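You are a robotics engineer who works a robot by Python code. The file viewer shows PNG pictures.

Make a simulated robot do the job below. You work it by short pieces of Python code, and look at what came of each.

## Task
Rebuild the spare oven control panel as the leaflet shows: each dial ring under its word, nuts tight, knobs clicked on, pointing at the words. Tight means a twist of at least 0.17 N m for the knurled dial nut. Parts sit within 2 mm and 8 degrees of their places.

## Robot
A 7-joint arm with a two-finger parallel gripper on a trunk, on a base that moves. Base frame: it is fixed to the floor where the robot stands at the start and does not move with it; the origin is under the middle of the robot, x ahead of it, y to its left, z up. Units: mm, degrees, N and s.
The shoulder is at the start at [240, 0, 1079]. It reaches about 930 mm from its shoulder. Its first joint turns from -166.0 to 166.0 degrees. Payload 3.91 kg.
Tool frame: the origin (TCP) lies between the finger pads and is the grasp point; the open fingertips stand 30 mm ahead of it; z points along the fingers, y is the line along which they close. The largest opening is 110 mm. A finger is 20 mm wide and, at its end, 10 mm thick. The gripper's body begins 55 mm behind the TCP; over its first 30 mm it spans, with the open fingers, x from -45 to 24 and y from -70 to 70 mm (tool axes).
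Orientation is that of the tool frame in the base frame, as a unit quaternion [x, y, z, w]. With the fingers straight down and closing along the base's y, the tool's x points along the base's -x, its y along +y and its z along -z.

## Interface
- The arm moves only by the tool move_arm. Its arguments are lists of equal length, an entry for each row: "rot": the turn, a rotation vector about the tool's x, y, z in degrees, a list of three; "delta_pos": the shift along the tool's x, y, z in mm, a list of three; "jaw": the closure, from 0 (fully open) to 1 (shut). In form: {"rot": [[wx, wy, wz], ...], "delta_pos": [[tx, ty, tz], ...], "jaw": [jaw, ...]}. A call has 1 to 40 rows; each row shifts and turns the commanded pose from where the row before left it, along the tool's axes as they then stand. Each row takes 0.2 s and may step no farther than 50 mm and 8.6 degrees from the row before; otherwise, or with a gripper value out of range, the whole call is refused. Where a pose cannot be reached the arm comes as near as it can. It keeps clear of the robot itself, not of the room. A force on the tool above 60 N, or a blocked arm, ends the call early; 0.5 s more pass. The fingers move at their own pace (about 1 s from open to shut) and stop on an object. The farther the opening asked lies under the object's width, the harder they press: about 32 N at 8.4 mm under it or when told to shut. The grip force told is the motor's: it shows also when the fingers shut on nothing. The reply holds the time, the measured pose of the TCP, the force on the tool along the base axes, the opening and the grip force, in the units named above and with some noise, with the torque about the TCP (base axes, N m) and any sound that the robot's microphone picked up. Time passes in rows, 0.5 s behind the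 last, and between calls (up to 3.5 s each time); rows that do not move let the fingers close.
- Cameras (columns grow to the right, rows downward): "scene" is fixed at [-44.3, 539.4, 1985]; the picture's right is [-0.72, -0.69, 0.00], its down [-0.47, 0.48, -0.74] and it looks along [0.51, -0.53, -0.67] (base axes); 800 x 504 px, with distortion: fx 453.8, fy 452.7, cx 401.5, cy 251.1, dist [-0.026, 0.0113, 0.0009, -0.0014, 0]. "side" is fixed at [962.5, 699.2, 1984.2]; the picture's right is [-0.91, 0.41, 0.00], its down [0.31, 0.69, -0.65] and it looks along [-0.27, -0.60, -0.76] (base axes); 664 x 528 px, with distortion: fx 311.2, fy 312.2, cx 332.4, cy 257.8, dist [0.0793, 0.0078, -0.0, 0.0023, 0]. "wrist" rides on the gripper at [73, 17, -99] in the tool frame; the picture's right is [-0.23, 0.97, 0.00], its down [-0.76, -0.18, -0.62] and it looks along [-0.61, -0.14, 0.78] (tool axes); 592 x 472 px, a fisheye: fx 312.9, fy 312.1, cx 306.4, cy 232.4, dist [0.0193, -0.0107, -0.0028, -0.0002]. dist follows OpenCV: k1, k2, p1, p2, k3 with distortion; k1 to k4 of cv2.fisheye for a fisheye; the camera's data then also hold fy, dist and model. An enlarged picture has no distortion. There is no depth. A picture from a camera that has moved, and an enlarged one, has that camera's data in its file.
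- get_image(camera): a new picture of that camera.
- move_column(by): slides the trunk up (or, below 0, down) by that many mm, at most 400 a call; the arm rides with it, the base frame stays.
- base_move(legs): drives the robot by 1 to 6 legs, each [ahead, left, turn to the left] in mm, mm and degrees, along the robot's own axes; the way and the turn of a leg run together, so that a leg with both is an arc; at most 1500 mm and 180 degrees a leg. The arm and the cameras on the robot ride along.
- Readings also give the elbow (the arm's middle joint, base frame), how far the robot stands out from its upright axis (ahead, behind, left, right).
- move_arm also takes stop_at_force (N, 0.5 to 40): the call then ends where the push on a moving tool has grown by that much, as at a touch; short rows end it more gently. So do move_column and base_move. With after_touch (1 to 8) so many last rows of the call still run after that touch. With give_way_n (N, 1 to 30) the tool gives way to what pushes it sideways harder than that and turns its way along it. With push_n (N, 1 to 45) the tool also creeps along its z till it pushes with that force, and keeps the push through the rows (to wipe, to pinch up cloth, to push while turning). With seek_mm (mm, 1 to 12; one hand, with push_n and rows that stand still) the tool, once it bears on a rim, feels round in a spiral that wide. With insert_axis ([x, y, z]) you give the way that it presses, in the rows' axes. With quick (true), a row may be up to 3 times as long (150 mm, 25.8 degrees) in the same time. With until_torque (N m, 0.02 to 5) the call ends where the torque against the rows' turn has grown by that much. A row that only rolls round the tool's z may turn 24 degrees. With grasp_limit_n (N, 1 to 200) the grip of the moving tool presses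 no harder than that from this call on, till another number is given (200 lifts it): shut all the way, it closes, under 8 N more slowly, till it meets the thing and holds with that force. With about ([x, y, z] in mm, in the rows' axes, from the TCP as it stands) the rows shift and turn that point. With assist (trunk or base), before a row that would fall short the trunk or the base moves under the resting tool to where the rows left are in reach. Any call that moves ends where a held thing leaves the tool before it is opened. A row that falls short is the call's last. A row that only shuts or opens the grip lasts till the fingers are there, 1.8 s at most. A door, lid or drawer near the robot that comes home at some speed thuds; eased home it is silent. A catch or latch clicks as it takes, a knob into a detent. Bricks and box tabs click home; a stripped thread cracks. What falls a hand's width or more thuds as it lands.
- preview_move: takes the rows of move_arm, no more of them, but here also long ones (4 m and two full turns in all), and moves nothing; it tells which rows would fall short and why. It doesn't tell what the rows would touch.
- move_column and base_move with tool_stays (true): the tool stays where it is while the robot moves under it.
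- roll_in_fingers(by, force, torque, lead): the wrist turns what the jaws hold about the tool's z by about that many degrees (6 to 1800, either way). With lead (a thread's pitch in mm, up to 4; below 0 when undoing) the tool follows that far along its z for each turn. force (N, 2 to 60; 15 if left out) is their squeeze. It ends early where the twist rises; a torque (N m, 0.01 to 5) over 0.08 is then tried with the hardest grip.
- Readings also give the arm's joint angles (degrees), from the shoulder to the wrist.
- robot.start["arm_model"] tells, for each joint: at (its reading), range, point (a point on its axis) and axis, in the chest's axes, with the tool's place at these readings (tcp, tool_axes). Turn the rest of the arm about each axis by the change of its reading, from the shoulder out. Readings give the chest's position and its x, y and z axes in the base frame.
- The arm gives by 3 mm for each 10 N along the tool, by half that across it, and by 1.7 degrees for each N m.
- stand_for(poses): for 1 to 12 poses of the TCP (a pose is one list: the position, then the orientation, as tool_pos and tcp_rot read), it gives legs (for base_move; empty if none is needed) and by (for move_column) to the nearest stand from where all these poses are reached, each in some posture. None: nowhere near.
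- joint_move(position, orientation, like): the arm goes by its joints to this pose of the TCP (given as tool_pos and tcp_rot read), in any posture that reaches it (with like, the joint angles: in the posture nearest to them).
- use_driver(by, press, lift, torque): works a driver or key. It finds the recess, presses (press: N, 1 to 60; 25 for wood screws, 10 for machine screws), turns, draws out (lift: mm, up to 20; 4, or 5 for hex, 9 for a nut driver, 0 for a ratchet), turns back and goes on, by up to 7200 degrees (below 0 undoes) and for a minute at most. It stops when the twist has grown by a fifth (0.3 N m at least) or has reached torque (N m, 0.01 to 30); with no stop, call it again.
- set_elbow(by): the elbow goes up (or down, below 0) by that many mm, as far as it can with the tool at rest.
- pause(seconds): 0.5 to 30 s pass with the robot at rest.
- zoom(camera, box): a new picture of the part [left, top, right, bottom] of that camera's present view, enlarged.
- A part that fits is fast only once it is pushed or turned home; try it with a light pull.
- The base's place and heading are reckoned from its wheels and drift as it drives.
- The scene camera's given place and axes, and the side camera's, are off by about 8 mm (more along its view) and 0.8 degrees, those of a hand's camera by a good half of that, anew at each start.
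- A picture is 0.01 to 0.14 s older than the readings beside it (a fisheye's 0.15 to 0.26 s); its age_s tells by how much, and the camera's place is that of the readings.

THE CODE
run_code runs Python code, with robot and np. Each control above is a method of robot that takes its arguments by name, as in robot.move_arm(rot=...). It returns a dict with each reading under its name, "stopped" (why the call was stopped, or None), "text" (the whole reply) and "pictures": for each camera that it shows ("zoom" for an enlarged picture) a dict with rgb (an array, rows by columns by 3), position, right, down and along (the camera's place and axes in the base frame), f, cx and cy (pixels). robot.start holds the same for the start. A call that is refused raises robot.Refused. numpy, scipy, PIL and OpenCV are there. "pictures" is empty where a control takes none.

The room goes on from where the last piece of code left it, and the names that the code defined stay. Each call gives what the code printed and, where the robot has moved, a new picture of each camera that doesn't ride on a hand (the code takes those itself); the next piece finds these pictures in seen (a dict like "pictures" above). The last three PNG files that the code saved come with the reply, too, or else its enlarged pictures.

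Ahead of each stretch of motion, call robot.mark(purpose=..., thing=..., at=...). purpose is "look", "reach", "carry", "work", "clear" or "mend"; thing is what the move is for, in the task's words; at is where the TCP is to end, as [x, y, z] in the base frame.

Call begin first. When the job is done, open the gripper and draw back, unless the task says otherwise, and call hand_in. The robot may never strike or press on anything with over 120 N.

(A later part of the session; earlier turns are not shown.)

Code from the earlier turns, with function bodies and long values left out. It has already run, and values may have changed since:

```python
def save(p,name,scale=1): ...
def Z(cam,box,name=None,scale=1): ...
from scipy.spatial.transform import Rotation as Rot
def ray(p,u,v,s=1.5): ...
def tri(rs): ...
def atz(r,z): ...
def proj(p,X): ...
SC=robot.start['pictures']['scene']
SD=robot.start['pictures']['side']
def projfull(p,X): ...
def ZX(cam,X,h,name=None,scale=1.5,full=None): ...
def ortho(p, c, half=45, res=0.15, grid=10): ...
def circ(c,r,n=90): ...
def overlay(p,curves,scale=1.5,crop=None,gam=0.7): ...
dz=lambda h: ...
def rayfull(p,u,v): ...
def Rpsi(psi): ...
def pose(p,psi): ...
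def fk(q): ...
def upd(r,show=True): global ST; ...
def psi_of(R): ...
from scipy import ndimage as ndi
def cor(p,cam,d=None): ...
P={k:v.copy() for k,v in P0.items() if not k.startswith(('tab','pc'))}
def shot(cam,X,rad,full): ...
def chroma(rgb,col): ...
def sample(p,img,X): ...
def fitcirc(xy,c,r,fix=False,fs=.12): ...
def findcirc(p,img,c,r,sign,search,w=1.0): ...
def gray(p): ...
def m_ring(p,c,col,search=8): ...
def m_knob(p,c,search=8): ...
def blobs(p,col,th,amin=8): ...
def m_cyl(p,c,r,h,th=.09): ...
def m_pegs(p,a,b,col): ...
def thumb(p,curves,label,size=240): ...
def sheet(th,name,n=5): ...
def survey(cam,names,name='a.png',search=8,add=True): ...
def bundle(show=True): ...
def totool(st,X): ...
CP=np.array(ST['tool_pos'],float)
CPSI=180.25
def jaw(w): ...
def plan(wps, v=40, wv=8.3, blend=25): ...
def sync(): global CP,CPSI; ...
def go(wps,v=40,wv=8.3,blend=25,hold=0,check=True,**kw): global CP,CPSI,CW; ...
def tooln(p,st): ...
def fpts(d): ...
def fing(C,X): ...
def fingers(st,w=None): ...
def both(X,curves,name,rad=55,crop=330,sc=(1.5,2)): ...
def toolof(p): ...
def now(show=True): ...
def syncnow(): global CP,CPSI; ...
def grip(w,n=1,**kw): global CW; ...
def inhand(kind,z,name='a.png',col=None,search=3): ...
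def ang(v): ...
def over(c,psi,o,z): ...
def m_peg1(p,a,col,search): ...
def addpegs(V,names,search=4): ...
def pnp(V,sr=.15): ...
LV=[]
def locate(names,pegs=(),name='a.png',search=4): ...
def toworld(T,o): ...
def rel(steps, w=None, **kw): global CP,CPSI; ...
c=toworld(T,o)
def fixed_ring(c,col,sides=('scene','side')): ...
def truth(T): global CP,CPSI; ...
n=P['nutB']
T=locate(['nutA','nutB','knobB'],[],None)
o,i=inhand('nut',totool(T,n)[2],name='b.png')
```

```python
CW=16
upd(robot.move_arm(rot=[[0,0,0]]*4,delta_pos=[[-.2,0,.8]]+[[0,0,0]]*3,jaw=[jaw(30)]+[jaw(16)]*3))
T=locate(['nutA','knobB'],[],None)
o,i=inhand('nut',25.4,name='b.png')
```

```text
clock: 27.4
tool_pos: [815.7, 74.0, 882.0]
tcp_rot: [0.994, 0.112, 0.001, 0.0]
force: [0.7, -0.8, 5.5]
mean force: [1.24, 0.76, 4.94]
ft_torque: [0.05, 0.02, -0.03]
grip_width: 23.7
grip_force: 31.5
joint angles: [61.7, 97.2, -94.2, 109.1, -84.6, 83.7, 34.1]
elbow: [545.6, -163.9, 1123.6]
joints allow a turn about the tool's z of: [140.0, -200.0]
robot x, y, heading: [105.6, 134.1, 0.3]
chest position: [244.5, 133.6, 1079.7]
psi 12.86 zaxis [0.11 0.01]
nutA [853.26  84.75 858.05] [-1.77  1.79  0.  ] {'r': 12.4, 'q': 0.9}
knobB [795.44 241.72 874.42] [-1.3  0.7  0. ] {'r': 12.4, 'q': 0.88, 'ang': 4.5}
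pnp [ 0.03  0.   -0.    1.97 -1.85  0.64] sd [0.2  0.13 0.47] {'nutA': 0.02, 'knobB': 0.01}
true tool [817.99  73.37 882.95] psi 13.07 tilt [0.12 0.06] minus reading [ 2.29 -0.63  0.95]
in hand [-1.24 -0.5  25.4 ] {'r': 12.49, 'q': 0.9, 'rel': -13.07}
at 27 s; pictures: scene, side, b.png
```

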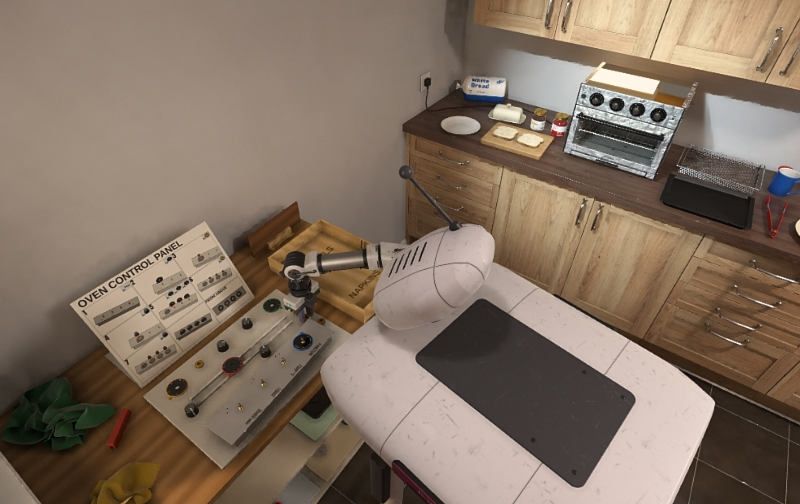

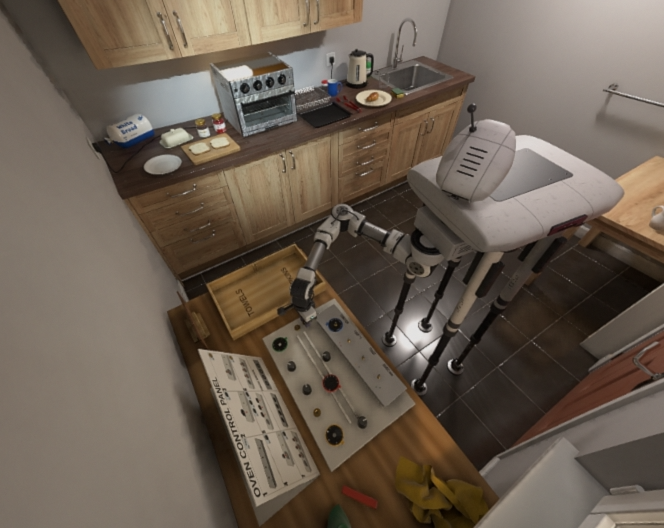

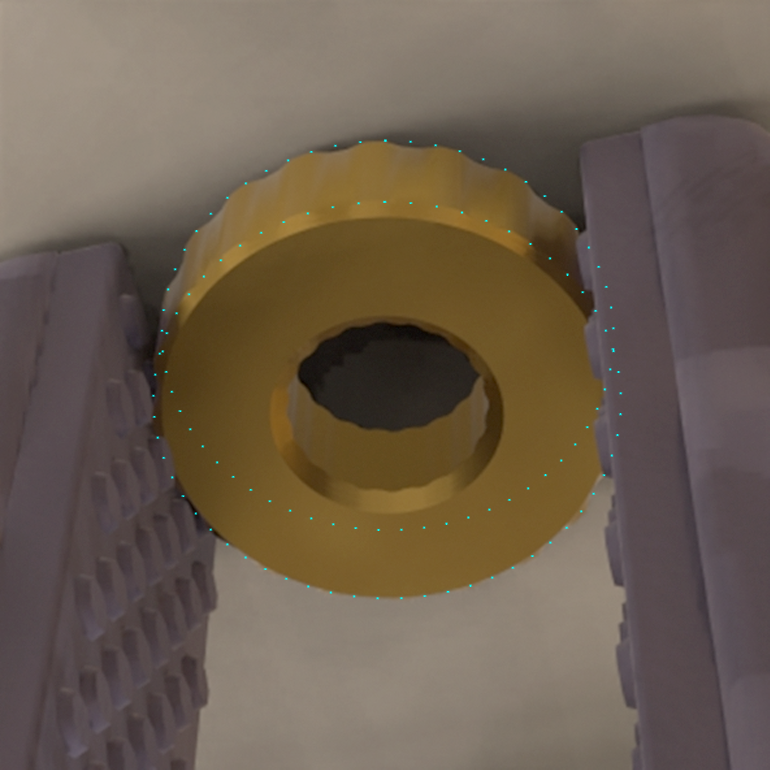

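```python
truth(T);CP[2]-=1.5
tg=over(P['bu1'],13,[-.95,-.43],951)
robot.mark(purpose='carry',thing='knurled dial nut',at=[tg[0],tg[1],932])
go([(np.r_[CP[:2],963],13,16),(tg+dz(13),13,16),(tg,13,16)],v=25,blend=20)
o,i=inhand('nut',24.9,name='b.png')
T=locate(['blue','knobB','red','bu2','bu3','pr','py','knobD'],[],'a.png')
c=toworld(T,o);print('nut',c,c-P['bu1'])
a,b=both(c-dz(10),[circ(c,12.4),circ(c-dz(7),12.4),circ(c,6.2,30)],'c.png',rad=35)
```

```text
clock: 29.9
tool_pos: [717.3, 156.6, 951.5]
tcp_rot: [0.994, 0.112, 0.001, 0.0]
force: [-0.3, -0.1, 0.2]
ft_torque: [-0.01, 0.0, 0.03]
grip_width: 23.4
grip_force: 31.4
joint angles: [62.2, 104.2, -83.9, 127.5, -75.1, 86.1, 52.8]
elbow: [539.2, -154.9, 1172.4]
joints allow a turn about the tool's z of: [120.0, -220.0]
robot x, y, heading: [105.7, 134.1, 0.3]
chest position: [244.9, 133.6, 1079.5]
psi 12.86 zaxis [0.11 0.01]
rows 10 err [-3.54  2.34  0.5 ] stopped None
in hand [ 3.84  1.25 24.91] {'r': 16.47, 'q': 0.14, 'rel': -12.85}
blue [719.6  155.38 895.37] [-1.01  1.16  0.  ] {'r': 26.89, 'q': 0.71, 'ang': 327.2}
knobB [795.49 241.6  874.42] [-1.25  0.57  0.  ] {'r': 11.73, 'q': 0.99, 'ang': 343.9}
red [819.48 334.83 863.61] [-1.23 -0.07  0.  ] {'r': 26.74, 'q': 0.99, 'ang': 134.1}
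bu2 [701.55 235.21 901.34] [-0.82  0.74  0.  ] {'r': 4.9, 'q': 0.96}
bu3 [684.27 314.95 901.32] [-0.64  0.48  0.  ] {'r': 4.95, 'q': 0.81}
pr [-0.9   0.66  0.  ] [-0.87  0.58  0.  ]
py [-0.61  0.02  0.  ] [-0.53 -0.04  0.01]
knobD failed TypeError("'NoneType' object is not subscriptable")
pnp [ 0.07 -0.03  0.08  1.34 -1.19  0.8 ] sd [0.18 0.1  0.28] {'blue': 0.05, 'knobB': 0.04, 'red': 0.01, 'bu2': 0.11, 'bu3': 0.24, 'pr1': 0.03, 'pr2': 0.04, 'py1': 0.03, 'py2': 0.03}
true tool [719.96 155.17 952.92] psi 12.94 tilt [0.15 0.12] minus reading [ 2.66 -1.43  1.42]
nut [724.05 154.87 928.02] [ 4.23  0.4  26.67]
at 30 s; pictures: scene, side, b.png, a.png, c.png
```

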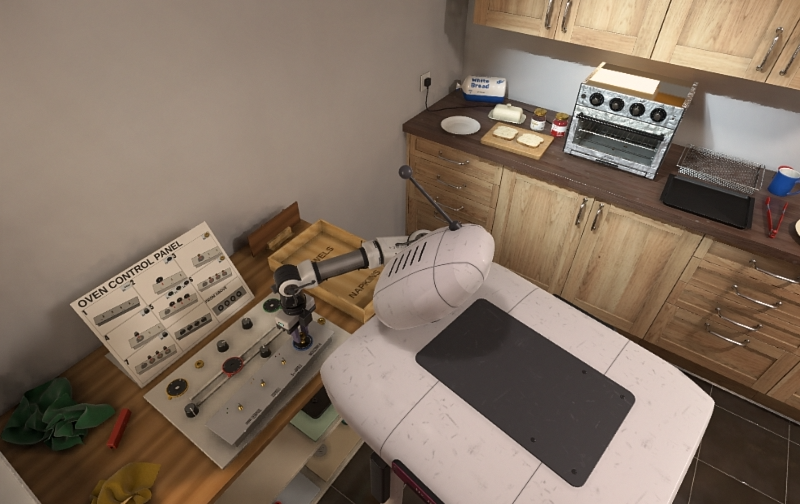

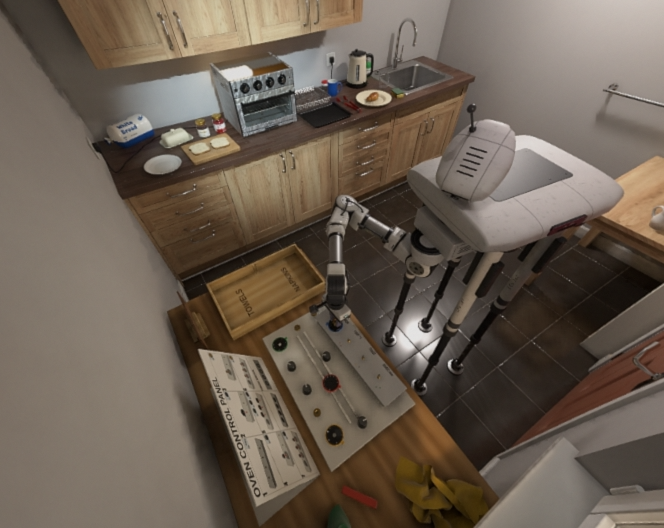

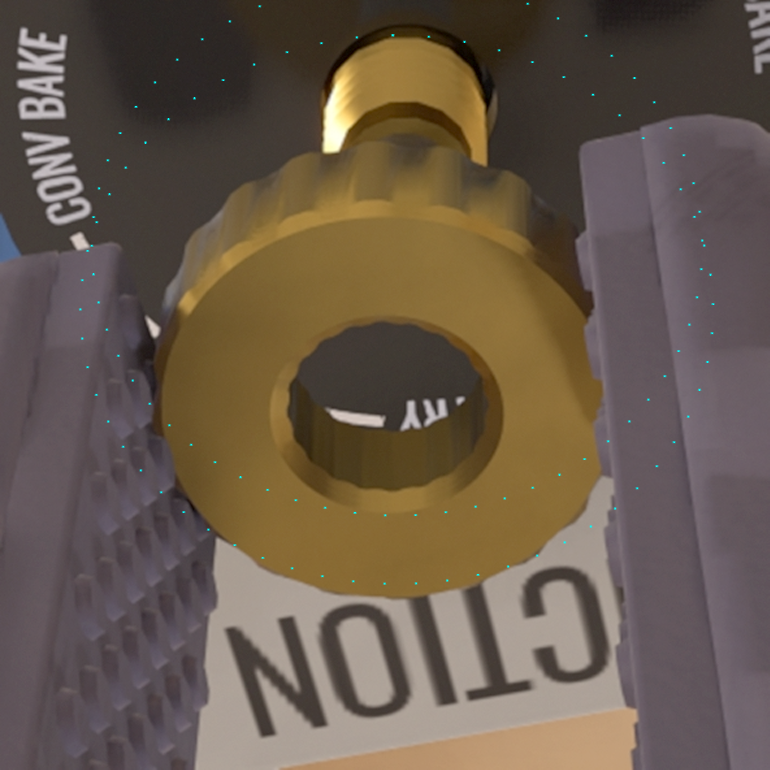

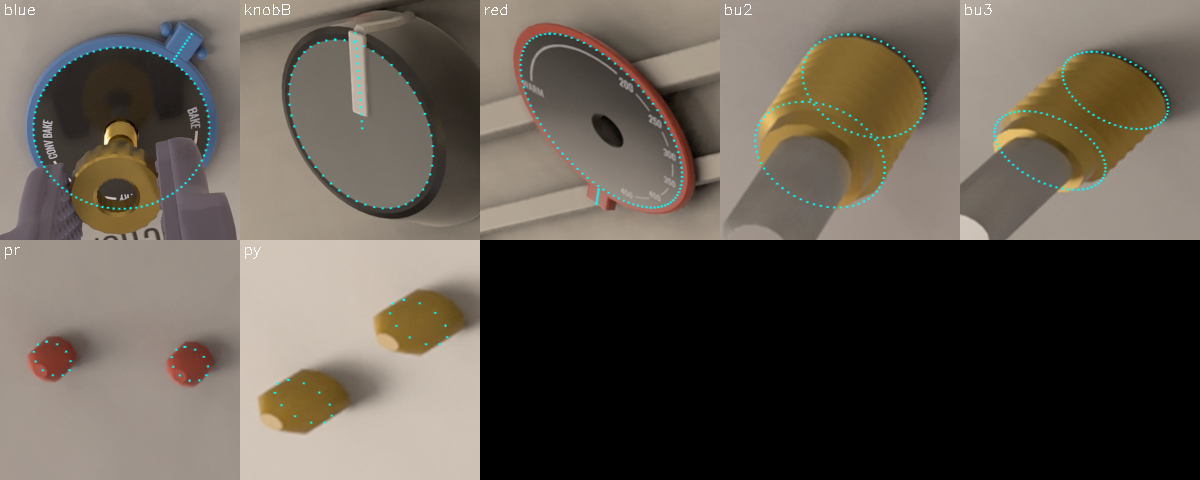

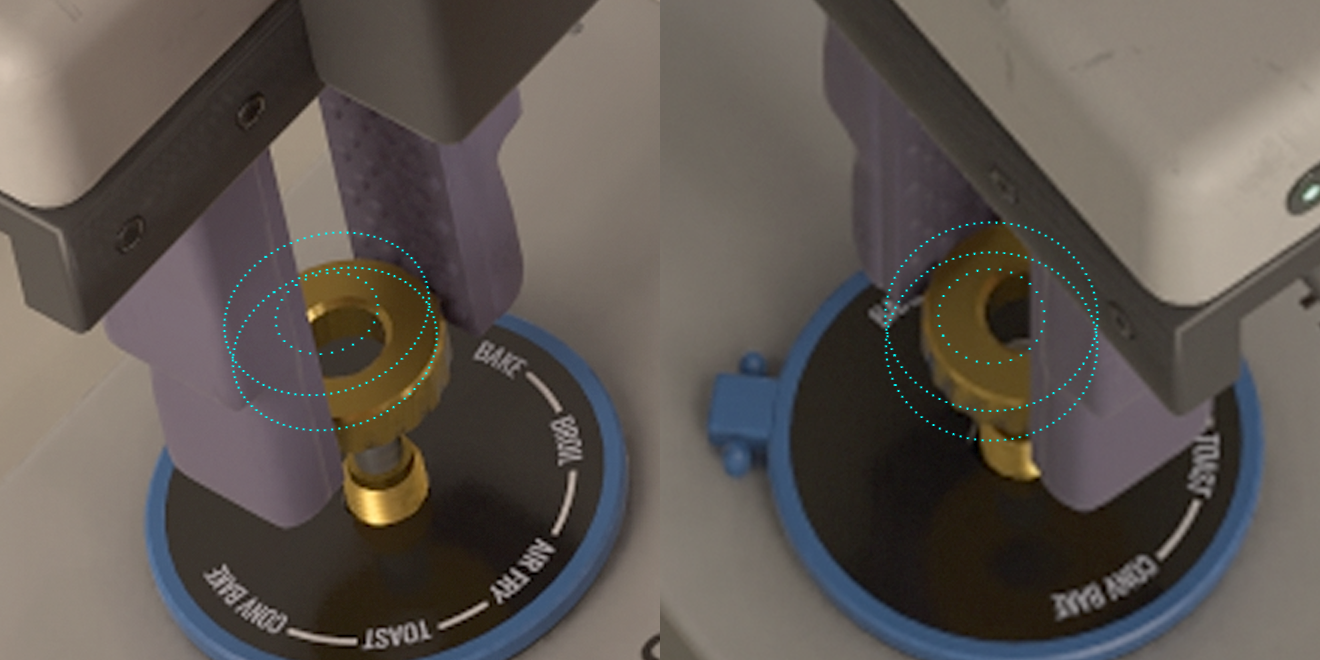

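```python
def m_nut(p,c,search=3,r=6.25):
    c=np.array(c,float);t=np.linspace(0,2*np.pi,120,endpoint=False);e=np.c_[np.cos(t),np.sin(t),0*t]
    img=ndi.gaussian_filter(gray(p),1);ch=ndi.gaussian_filter(chroma(p['rgb'],'y'),1)
    g=np.arange(-search,search+.01,.1);G=np.array([[a,b,0] for a in g for b in g]);X=c+G[:,None];E=e[::2]
    v=[sample(p,img,X+E*rr) for rr in(r-.25,r+.25,r+.75,r+1.25)]
    sc=np.minimum(np.abs(v[0]-v[1]),.1).mean(1)-np.minimum(np.abs(v[1]-v[2]),.1).mean(1)-np.minimum(np.abs(v[2]-v[3]),.1).mean(1)
    c=c+G[sc.argmax()]
    for it in range(2):
        rr=r+np.arange(-.35,.351,.02);v=sample(p,img,c+e[:,None]*rr[None,:,None]);dv=np.abs(ndi.gaussian_filter1d(v,3,axis=1,order=1,mode='nearest'))
        xy=(c+e*rr[dv.argmax(1)][:,None])[:,:2];a,q=fitcirc(xy,c,r,fs=.05);c[:2]=a[:2];r=a[2]
    return c,dict(r=round(r,2),q=round(q,2)),[circ(c,r,40),circ(c-dz(.4),12.4),circ(c-dz(6.6),12.4)]
def inhand(kind,z,name='a.png',col=None,search=3):
    raw=robot.get_image(camera='wrist')['pictures']['wrist'];t=toolof(raw);full=cor(raw,'wrist')
    X=t['tool_pos']-dz(z)
    if kind=='ring': p=shot('wrist',X,42,full);c,i,cv=m_ring(p,X,col,search)
    elif kind=='knob': p=shot('wrist',X,26,full);c,i,cv=m_knob(p,X,search)
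    else: p=shot('wrist',X,24,full);c,i,cv=m_nut(p,X,search)
    o=totool(t,c)
    if 'ang' in i: i['rel']=(i['ang']-psi_of(Rot.from_quat(t['tcp_rot']))+180)%360-180
    print('in hand',o,{a:round(float(b),2) for a,b in i.items()})
    if name: save(overlay(p,cv,1.3),name)
    return o,i
o,i=inhand('nut',24.9,name='b.png')
c=toworld(T,o);print('nut',c,c-P['bu1'])
a,b=both(c-dz(10),[circ(c,12.4),circ(c-dz(7),12.4),circ(c,6.2,30)],'c.png',rad=35)
full=cor(robot.get_image(camera='wrist')['pictures']['wrist'],'wrist');x=LV[-1]['at']['bu2']
p=shot('wrist',x,18,full);d=x-p['position'];s=np.cross(d,[0,0,1]);s/=np.linalg.norm(s)
save(overlay(p,[np.array([x+s*k*5.6+dz(h) for h in range(-11,13)]) for k in(-1,1)],3,450),'a.png')
```

```text
in hand [-1.16 -0.48 24.9 ] {'r': 6.21, 'q': 0.78}
nut [718.78 155.43 928.02] [-1.03  0.97 26.66]
at 30 s; pictures: b.png, c.png, a.png
```

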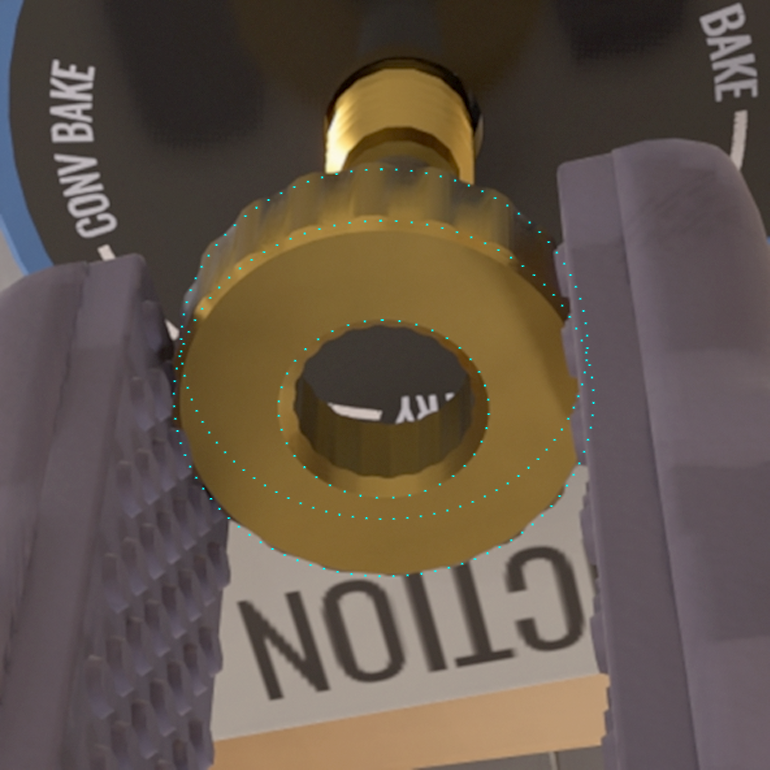

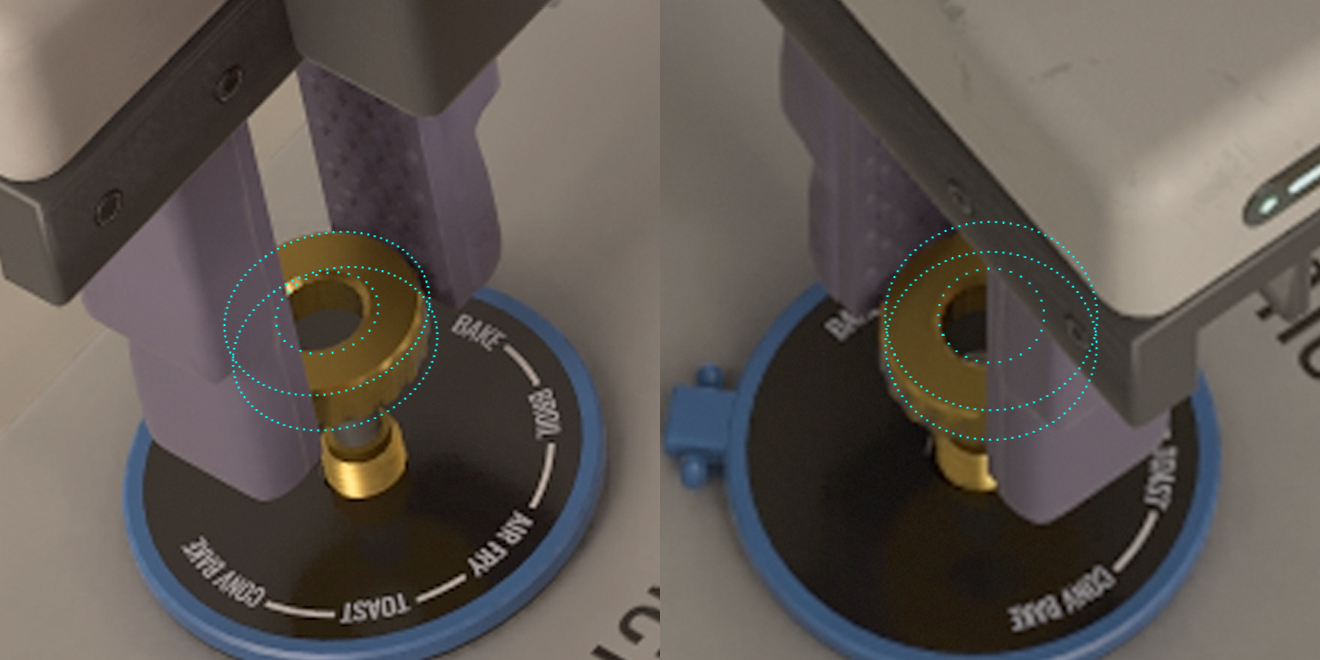

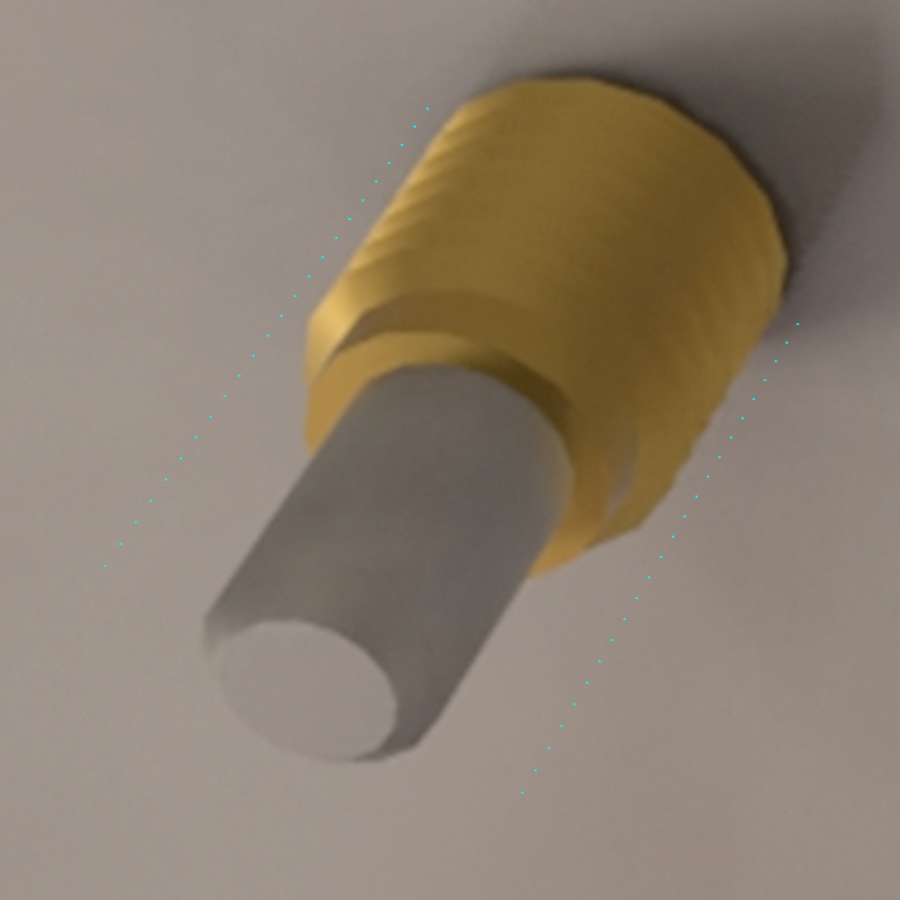

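```python
rel([([.6,-1.0,-4],0),([.6,-1.0,-24],0)],v=2.5,blend=1,stop_at_force=5,hold=0)
o,i=inhand('nut',24.9,name='b.png')
T=locate(['blue','knobB','red','bu2','pr','py'],[],None)
c=toworld(T,o);print('nut',c,c-P['bu1'])
a,b=both(c,[circ(c,12.4),circ(c-dz(7),12.4),circ(c,6.2,30)],'c.png',rad=35)
```

```text
clock: 32.6
tool_pos: [717.1, 154.3, 929.8]
tcp_rot: [0.994, 0.112, 0.001, -0.001]
force: [0.2, 0.9, 0.3]
ft_torque: [0.05, 0.01, 0.0]
grip_width: 23.4
grip_force: 31.1
joint angles: [62.2, 102.9, -86.7, 128.2, -77.9, 84.4, 53.0]
elbow: [540.3, -159.2, 1164.8]
joints allow a turn about the tool's z of: [120.0, -220.0]
robot x, y, heading: [105.7, 134.1, 0.3]
chest position: [244.8, 133.6, 1079.5]
stopped in row 11: the force on the tool changed by as much as was asked; the commanded pose now lies on the row's line, as far along as the tool got
psi 12.86 zaxis [0.1  0.13]
rows 12 err [-0.8 -1.3  2.3] stopped stopped in row 11: the force on the tool changed by as much as was asked; the commanded pose now lies on the row's line, as far along as the tool got
in hand [-1.17 -0.47 24.9 ] {'r': 6.22, 'q': 0.85}
blue [718.77 155.89 895.37] [-1.83  1.67  0.  ] {'r': 27.03, 'q': 0.79, 'ang': 327.2}
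knobB [794.99 242.7  874.42] [-1.75  1.67  0.  ] {'r': 11.78, 'q': 0.98, 'ang': 344.3}
red [818.88 336.08 863.61] [-1.83  1.17  0.  ] {'r': 26.82, 'q': 0.93, 'ang': 134.5}
bu2 [700.45 236.2  901.34] [-1.92  1.73  0.  ] {'r': 4.98, 'q': 0.93}
pr [-1.7   1.54  0.  ] [-1.68  1.51  0.  ]
py [-1.54  1.2   0.  ] [-1.5   1.17  0.01]
pnp [ 0.13  0.01 -0.    1.78 -1.75 -0.04] sd [0.17 0.09 0.27] {'blue': 0.03, 'knobB': 0.12, 'red': 0.03, 'bu2': 0.21, 'pr1': 0.05, 'pr2': 0.05, 'py1': 0.03, 'py2': 0.03}
true tool [720.19 154.18 930.75] psi 12.97 tilt [0.06 0.26] minus reading [ 3.09 -0.12  0.95]
nut [718.97 154.49 905.85] [-0.84  0.03  4.5 ]
at 33 s; pictures: scene, side, b.png, c.png
```

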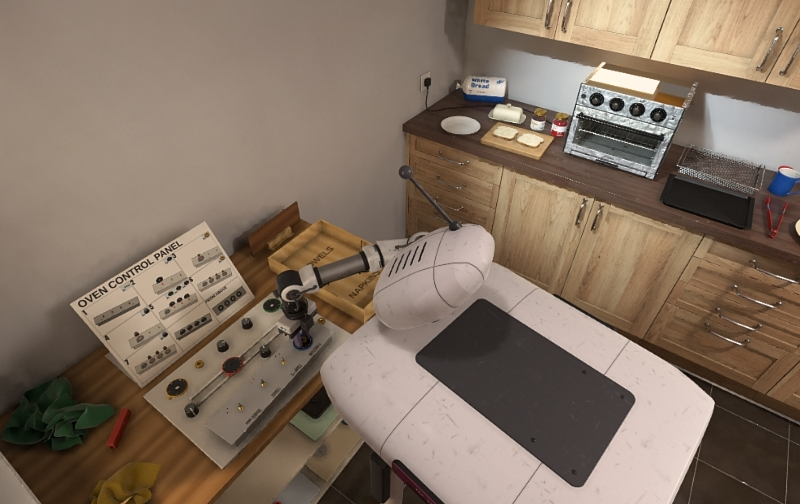

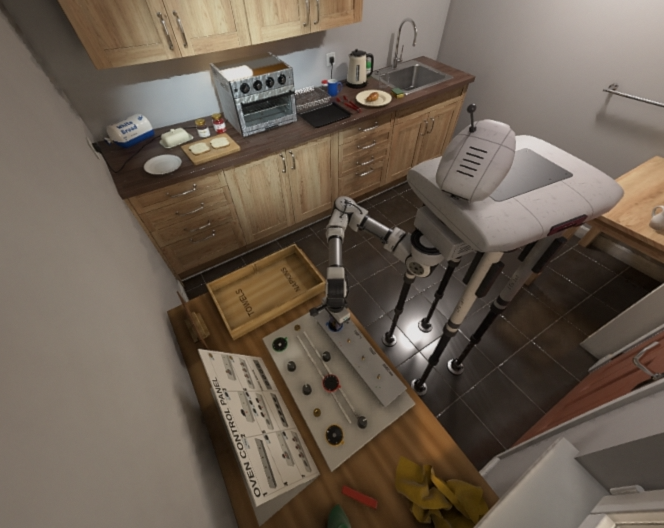

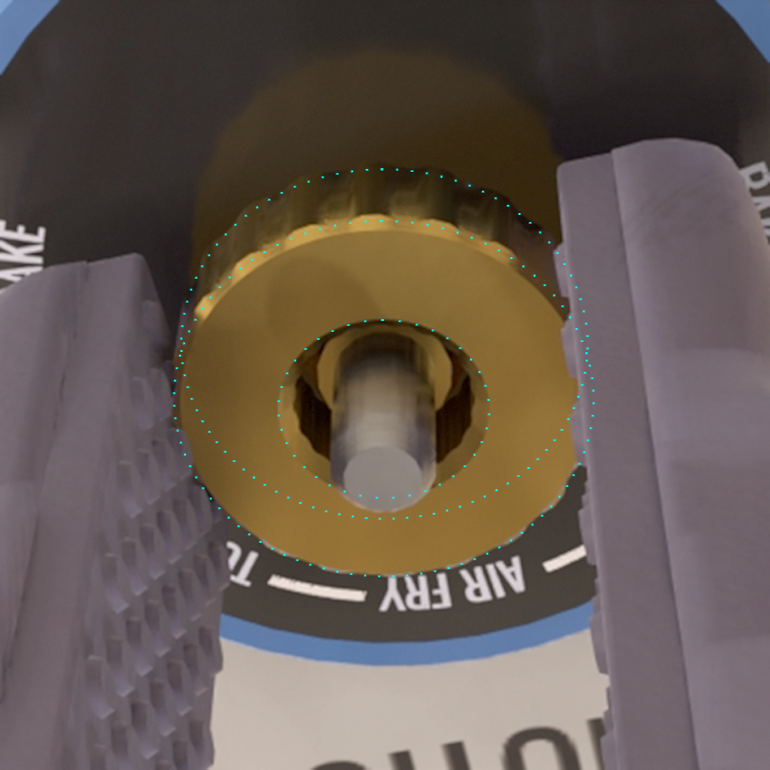

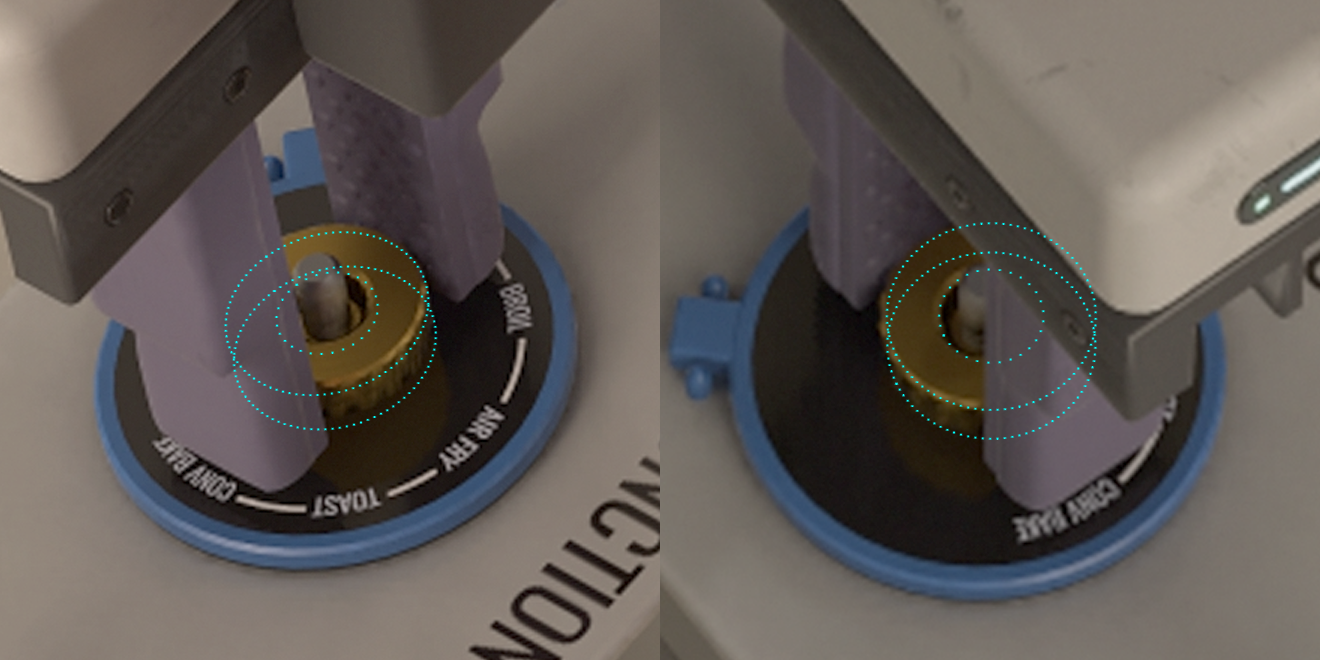

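```python
robot.mark(purpose='work',thing='knurled dial nut',at=[720,154.4,927])
r=upd(robot.roll_in_fingers(by=360,force=15,torque=0.22,lead=1.0))
sync();CW=r['grip_width']
o,i=inhand('nut',24.2,name='b.png')
T=locate(['blue','knobB','red','bu2','pr','py'],[],None)
c=toworld(T,o);print('nut',c,c-P['bu1'])
a,b=both(c,[circ(c,12.4),circ(c-dz(7),12.4),circ(c,6.2,30)],'c.png',rad=35)
```

```text
clock: 50.1
tool_pos: [717.5, 155.2, 927.4]
tcp_rot: [0.994, 0.113, -0.006, 0.001]
force: [0.1, 0.2, -0.8]
mean force: [0.06, 0.38, -0.4]
ft_torque: [-0.01, -0.01, -0.01]
grip_width: 38.0
grip_force: 0.1
joint angles: [61.9, 108.5, -90.0, 127.7, -74.7, 79.3, 51.6]
elbow: [536.1, -153.2, 1196.2]
robot x, y, heading: [105.7, 134.1, 0.3]
chest position: [244.9, 133.5, 1079.7]
fingers rolled: 360.0
strokes: 4
psi 12.97 zaxis [-0.67 -0.19]
in hand [-1.07 -0.18 24.21] {'r': 6.21, 'q': 0.78}
blue [717.83 154.46 895.37] [-2.78  0.23  0.  ] {'r': 27.2, 'q': 0.74, 'ang': 327.1}
knobB [794.65 241.81 874.42] [-2.09  0.79  0.  ] {'r': 11.86, 'q': 0.97, 'ang': 344.4}
red [818.8  335.78 863.61] [-1.92  0.88  0.  ] {'r': 26.99, 'q': 0.92, 'ang': 134.4}
bu2 [699.39 235.38 901.34] [-2.98  0.91  0.  ] {'r': 5.03, 'q': 0.92}
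pr [-2.5   0.58  0.  ] [-2.48  0.64  0.  ]
py [-2.48  1.04  0.  ] [-2.48  1.12  0.01]
pnp [ 0.09  0.04  0.03  2.16 -0.25 -0.97] sd [0.17 0.09 0.26] {'blue': 0.05, 'knobB': 0.14, 'red': 0.04, 'bu2': 0.19, 'pr1': 0.07, 'pr2': 0.07, 'py1': 0.02, 'py2': 0.01}
true tool [720.37 154.58 928.64] psi 12.96 tilt [-0.67 -0.11] minus reading [ 2.87 -0.62  1.24]
nut [719.   154.47 904.44] [-0.81  0.01  3.09]
at 50 s; pictures: scene, side, b.png, c.png
```

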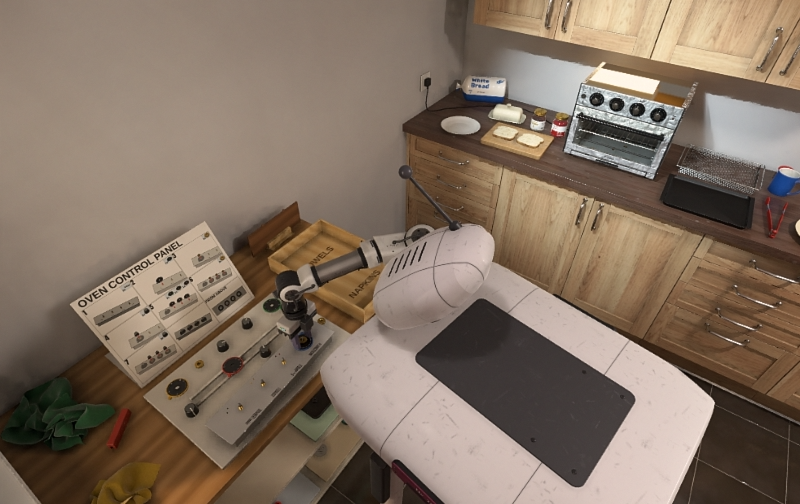

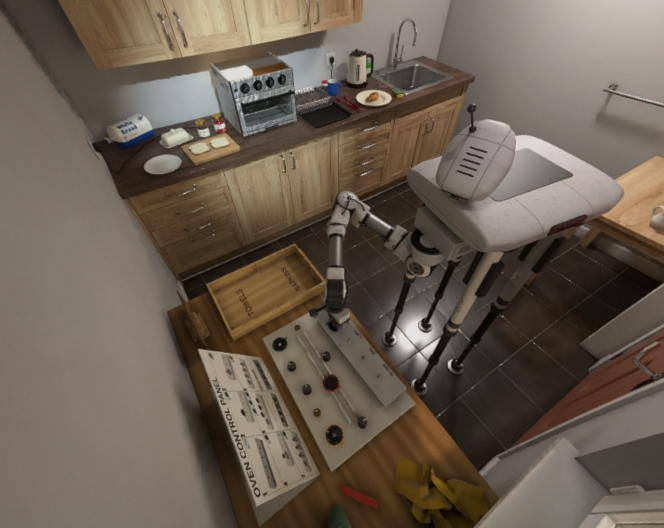

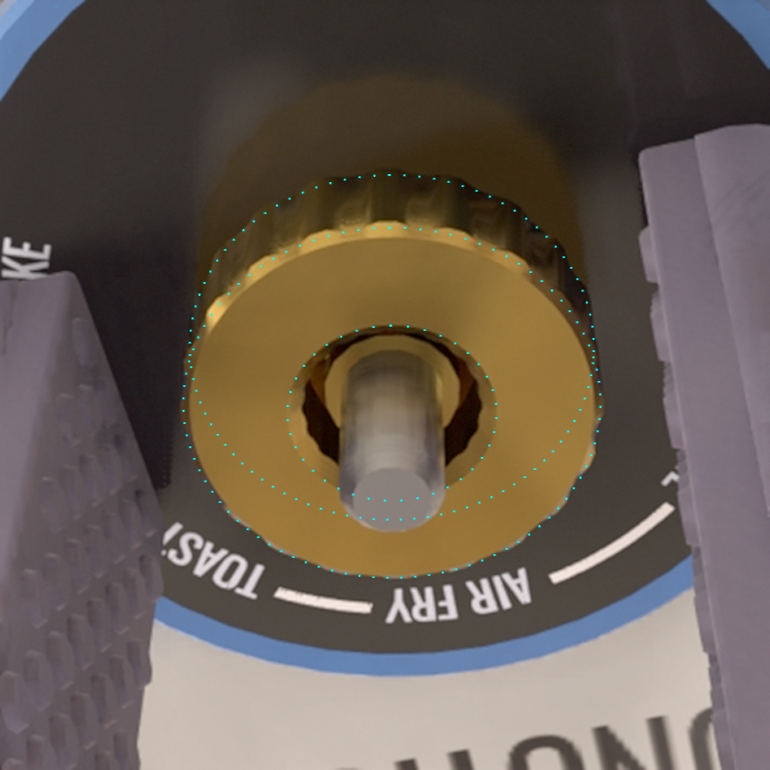

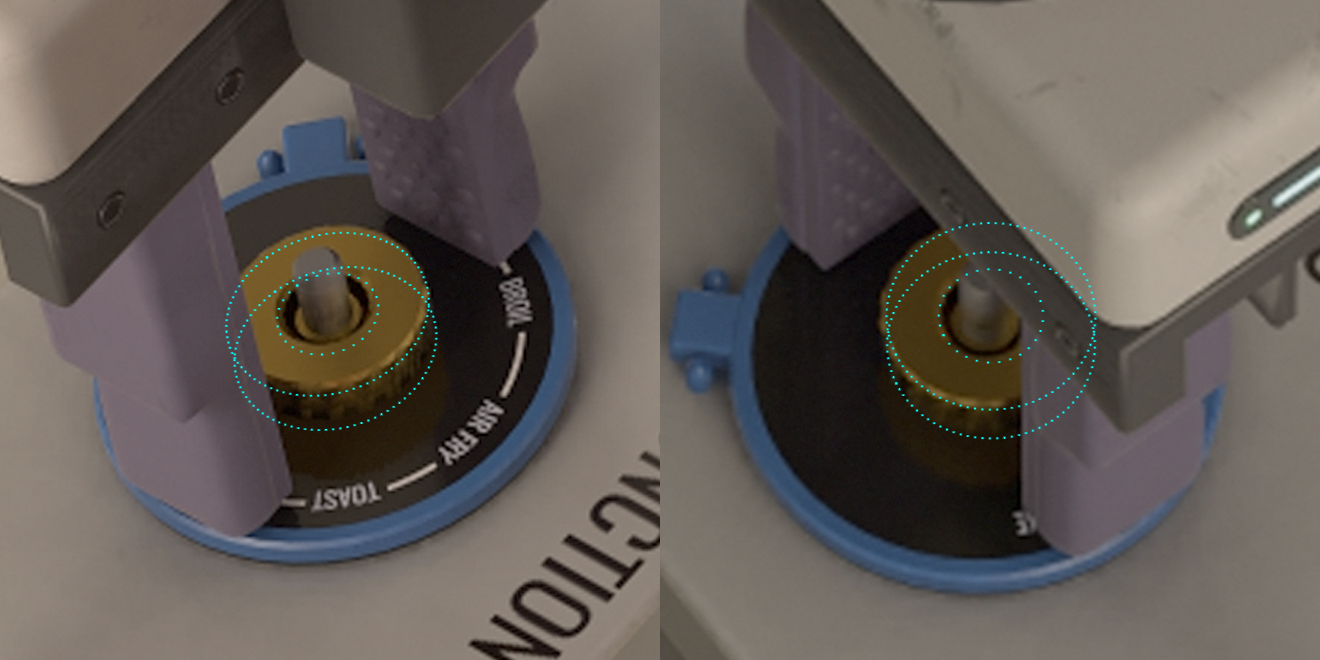

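```python
CT=np.zeros(3)
_plan0=plan
def plan(wps,v=40,wv=8.3,blend=25):
    rows,Q=_plan0(wps,v,wv,blend);n=len(Q)-1
    Rs=[Rot.from_rotvec(CT*(1-i/n))*Rpsi(Q[i,3]) for i in range(n+1)]
    rows['rot']=[np.degrees((Rs[i].inv()*Rs[i+1]).as_rotvec()).tolist() for i in range(n)]
    rows['delta_pos']=[Rs[i].inv().apply(Q[i+1,:3]-Q[i,:3]).tolist() for i in range(n)]
    return rows,Q
_go0=go
def go(*a,**k):
    global CT
    r=_go0(*a,**k);CT=np.zeros(3);return r
def truth(T):
    global CP,CPSI,CT
    CP=np.array(T['tool_pos'],float);CPSI=float(T['psi'])
    CT=(Rot.from_quat(T['tcp_rot'])*Rpsi(CPSI).inv()).as_rotvec()
    if np.degrees(np.linalg.norm(CT))<.35: CT=np.zeros(3)
truth(T)
go([(np.r_[P['bu1'][:2]+[.2,0],CP[2]+1.3],13,30)],v=3)
r=upd(robot.roll_in_fingers(by=1500,force=15,torque=0.22,lead=0.4))
sync();CW=r['grip_width']
o,i=inhand('nut',26,name='b.png')
T=locate(['blue','knobB','red','bu2','pr','py'],[],None)
c=toworld(T,o);print('nut',c,c-P['bu1'])
c=np.r_[P['bu1'][:2],902.4]
a,b=both(c,[circ(c,12.4),circ(c-dz(7),12.4),circ(c,6.2,30)],'c.png',rad=35)
```

```text
clock: 51.0
tool_pos: [717.0, 155.9, 930.8]
tcp_rot: [0.994, 0.113, 0.001, 0.002]
force: [0.1, -0.1, -0.4]
ft_torque: [0.02, -0.01, 0.04]
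grip_width: 29.7
grip_force: 0.1
joint angles: [62.2, 108.7, -89.6, 128.2, -75.0, 79.0, 51.9]
elbow: [534.9, -151.4, 1196.3]
joints allow a turn about the tool's z of: [120.0, -220.0]
robot x, y, heading: [105.7, 134.1, 0.3]
chest position: [244.8, 133.6, 1079.8]
psi 12.97 zaxis [ 0.14 -0.21]
rows 2 err [-3.01  1.44  0.86] stopped None
clock: 96.7
tool_pos: [718.5, 155.2, 928.0]
tcp_rot: [0.411, 0.911, 0.001, 0.002]
force: [0.3, 0.2, -0.5]
mean force: [0.17, -0.2, 0.05]
ft_torque: [-0.01, 0.03, 0.0]
grip_width: 37.5
grip_force: 0.1
joint angles: [61.3, 93.9, -82.5, 128.2, -82.4, 93.3, -63.8]
elbow: [545.9, -164.2, 1107.4]
robot x, y, heading: [105.7, 134.1, 0.3]
chest position: [244.5, 133.2, 1076.5]
fingers rolled: 718.0
strokes: 8
stopped: the twist at the wrist rose to the torque asked for
psi 131.43 zaxis [0.26 0.01]
in hand [-1.18 -0.37 26.  ] {'r': 6.19, 'q': 0.72}
blue [718.35 154.67 895.37] [-2.26  0.44  0.  ] {'r': 26.6, 'q': 0.76, 'ang': 326.6}
knobB [794.19 240.53 874.42] [-2.55 -0.49  0.  ] {'r': 11.7, 'q': 1.0, 'ang': 343.3}
red [818.09 333.58 863.61] [-2.62 -1.32  0.  ] {'r': 26.66, 'q': 0.98, 'ang': 134.2}
bu2 [700.43 233.81 901.34] [-1.93 -0.66  0.  ] {'r': 4.9, 'q': 0.9}
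pr [-2.19 -0.57  0.  ] [-2.16 -0.72  0.  ]
py failed TypeError("'NoneType' object is not subscriptable")
pnp [-0.09  0.06  0.02  1.7   0.55  1.6 ] sd [0.13 0.12 0.29] {'blue': 0.14, 'knobB': 0.16, 'red': 0.03, 'bu2': 0.08, 'pr1': 0.07, 'pr2': 0.09}
true tool [719.37 155.12 927.6 ] psi 131.41 tilt [ 0.21 -0.05] minus reading [ 0.87 -0.08 -0.4 ]
nut [719.97 153.97 901.6 ] [ 0.15 -0.49  0.25]
at 97 s; pictures: scene, side, b.png, c.png
```

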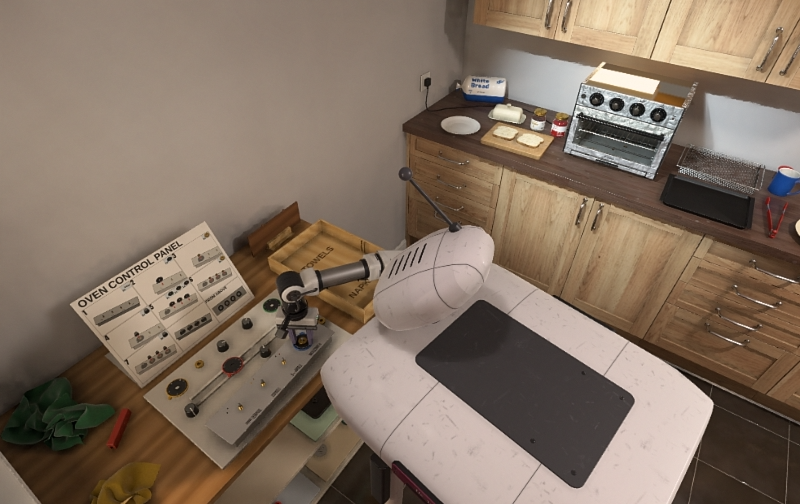

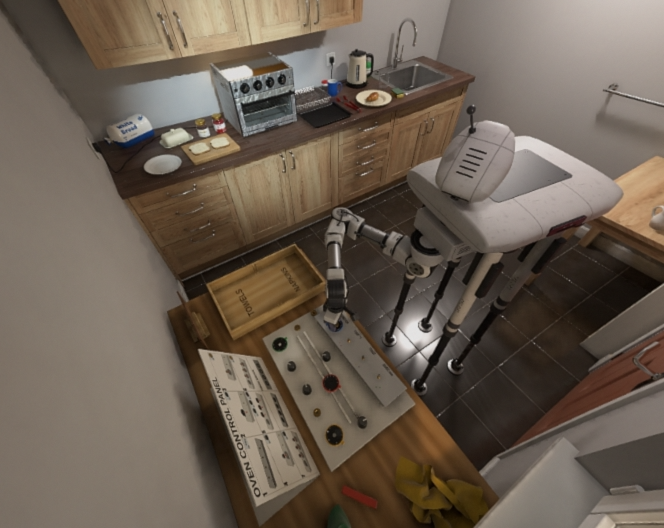

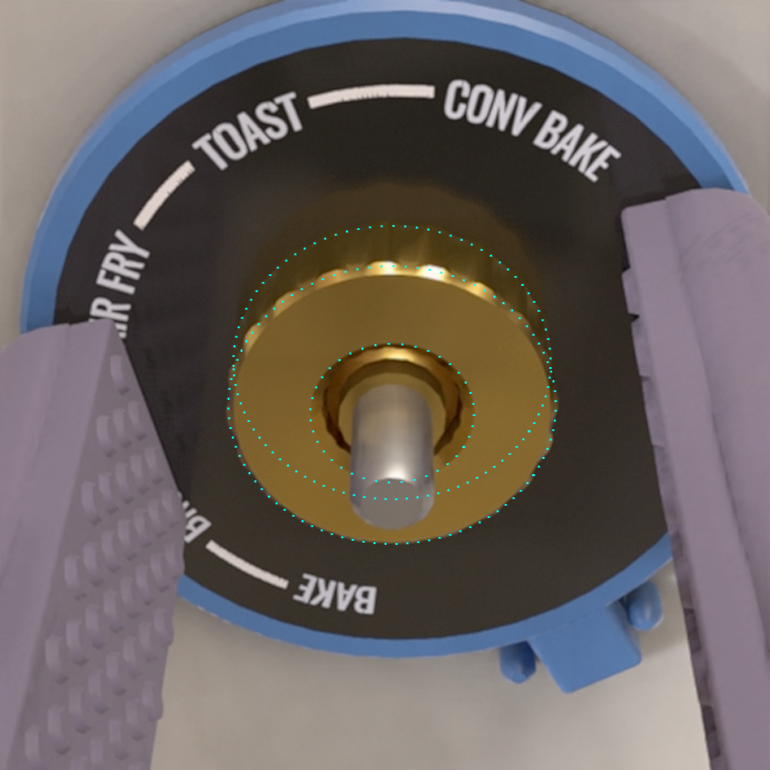

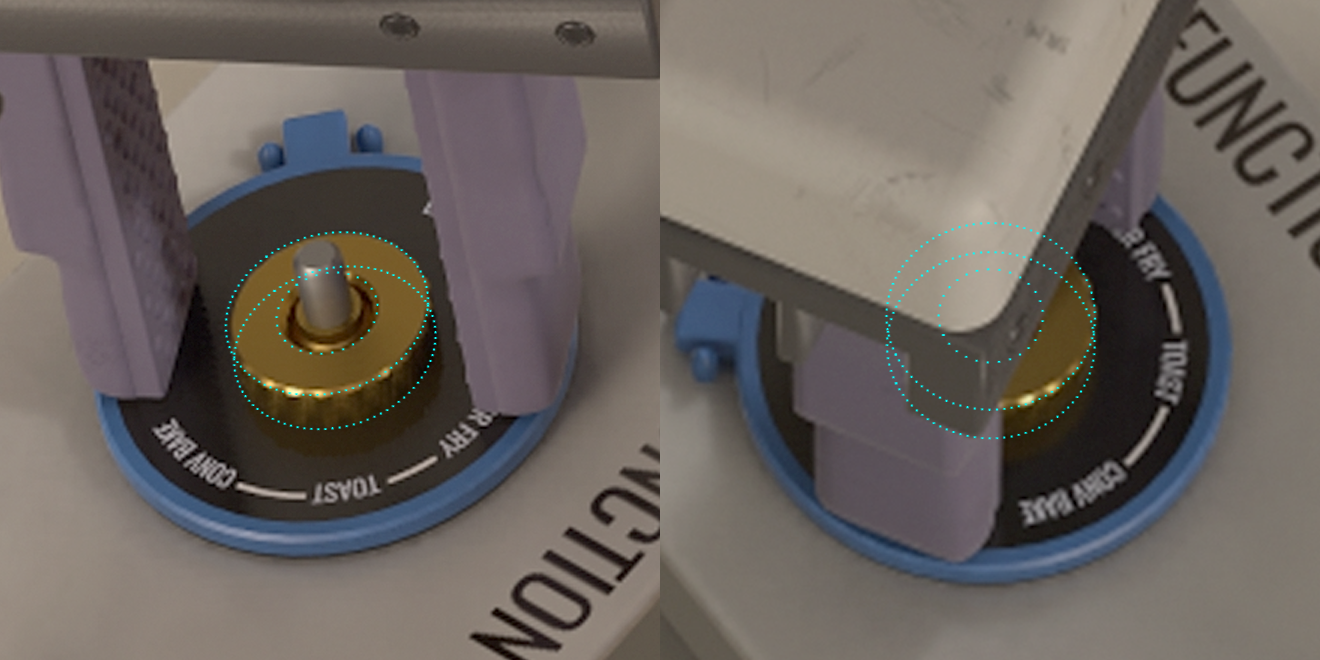

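```python
K0=shot('scene',c,20,cor(SC,'scene'))
truth(T)
go([(np.r_[P['bu1'][:2],CP[2]+1.0],CPSI,15)],v=3,hold=5)
r=upd(robot.move_arm(rot=[[0,0,.3]]*30,delta_pos=[[0,0,0]]*30,jaw=[jaw(15)]*30,until_torque=0.2))
sync()
o,i=inhand('nut',26,name='b.png')
K1=shot('scene',c,20,cor(SC,'scene'))
save(np.hstack([ortho(K0,c,20,.07,0),ortho(K1,c,20,.07,0)]),'a.png')
```

```text
clock: 99.2
tool_pos: [718.7, 154.4, 927.6]
tcp_rot: [0.411, 0.911, 0.0, 0.002]
force: [-1.4, -0.3, -2.6]
mean force: [-0.46, -0.1, -0.12]
ft_torque: [0.04, -0.06, -0.02]
grip_width: 23.6
grip_force: 26.0
joint angles: [61.4, 94.0, -82.4, 128.1, -82.4, 93.4, -63.9]
elbow: [545.9, -164.2, 1107.4]
joints allow a turn about the tool's z of: [240.0, -100.0]
robot x, y, heading: [105.6, 134.1, 0.3]
chest position: [244.6, 133.2, 1076.4]
psi 131.43 zaxis [ 0.21 -0.09]
rows 7 err [-1.11 -0.06 -1.  ] stopped None
clock: 101.5
tool_pos: [718.6, 154.3, 927.7]
tcp_rot: [0.423, 0.906, 0.002, 0.003]
force: [-0.8, -1.0, -0.4]
ft_torque: [0.02, 0.07, 0.0]
grip_width: 23.6
grip_force: 26.2
joint angles: [61.6, 94.0, -82.5, 128.2, -82.4, 93.1, -62.5]
elbow: [547.9, -164.2, 1107.9]
joints allow a turn about the tool's z of: [240.0, -110.0]
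robot x, y, heading: [105.6, 134.1, 0.3]
chest position: [244.5, 133.2, 1076.6]
stopped in row 7: the torque grew by the amount asked; the commanded pose is now the measured one
psi 129.94 zaxis [0.41 0.06]
in hand [ 0.03 -0.31 26.  ] {'r': 6.19, 'q': 0.75}
at 102 s; pictures: scene, side, b.png, a.png
```

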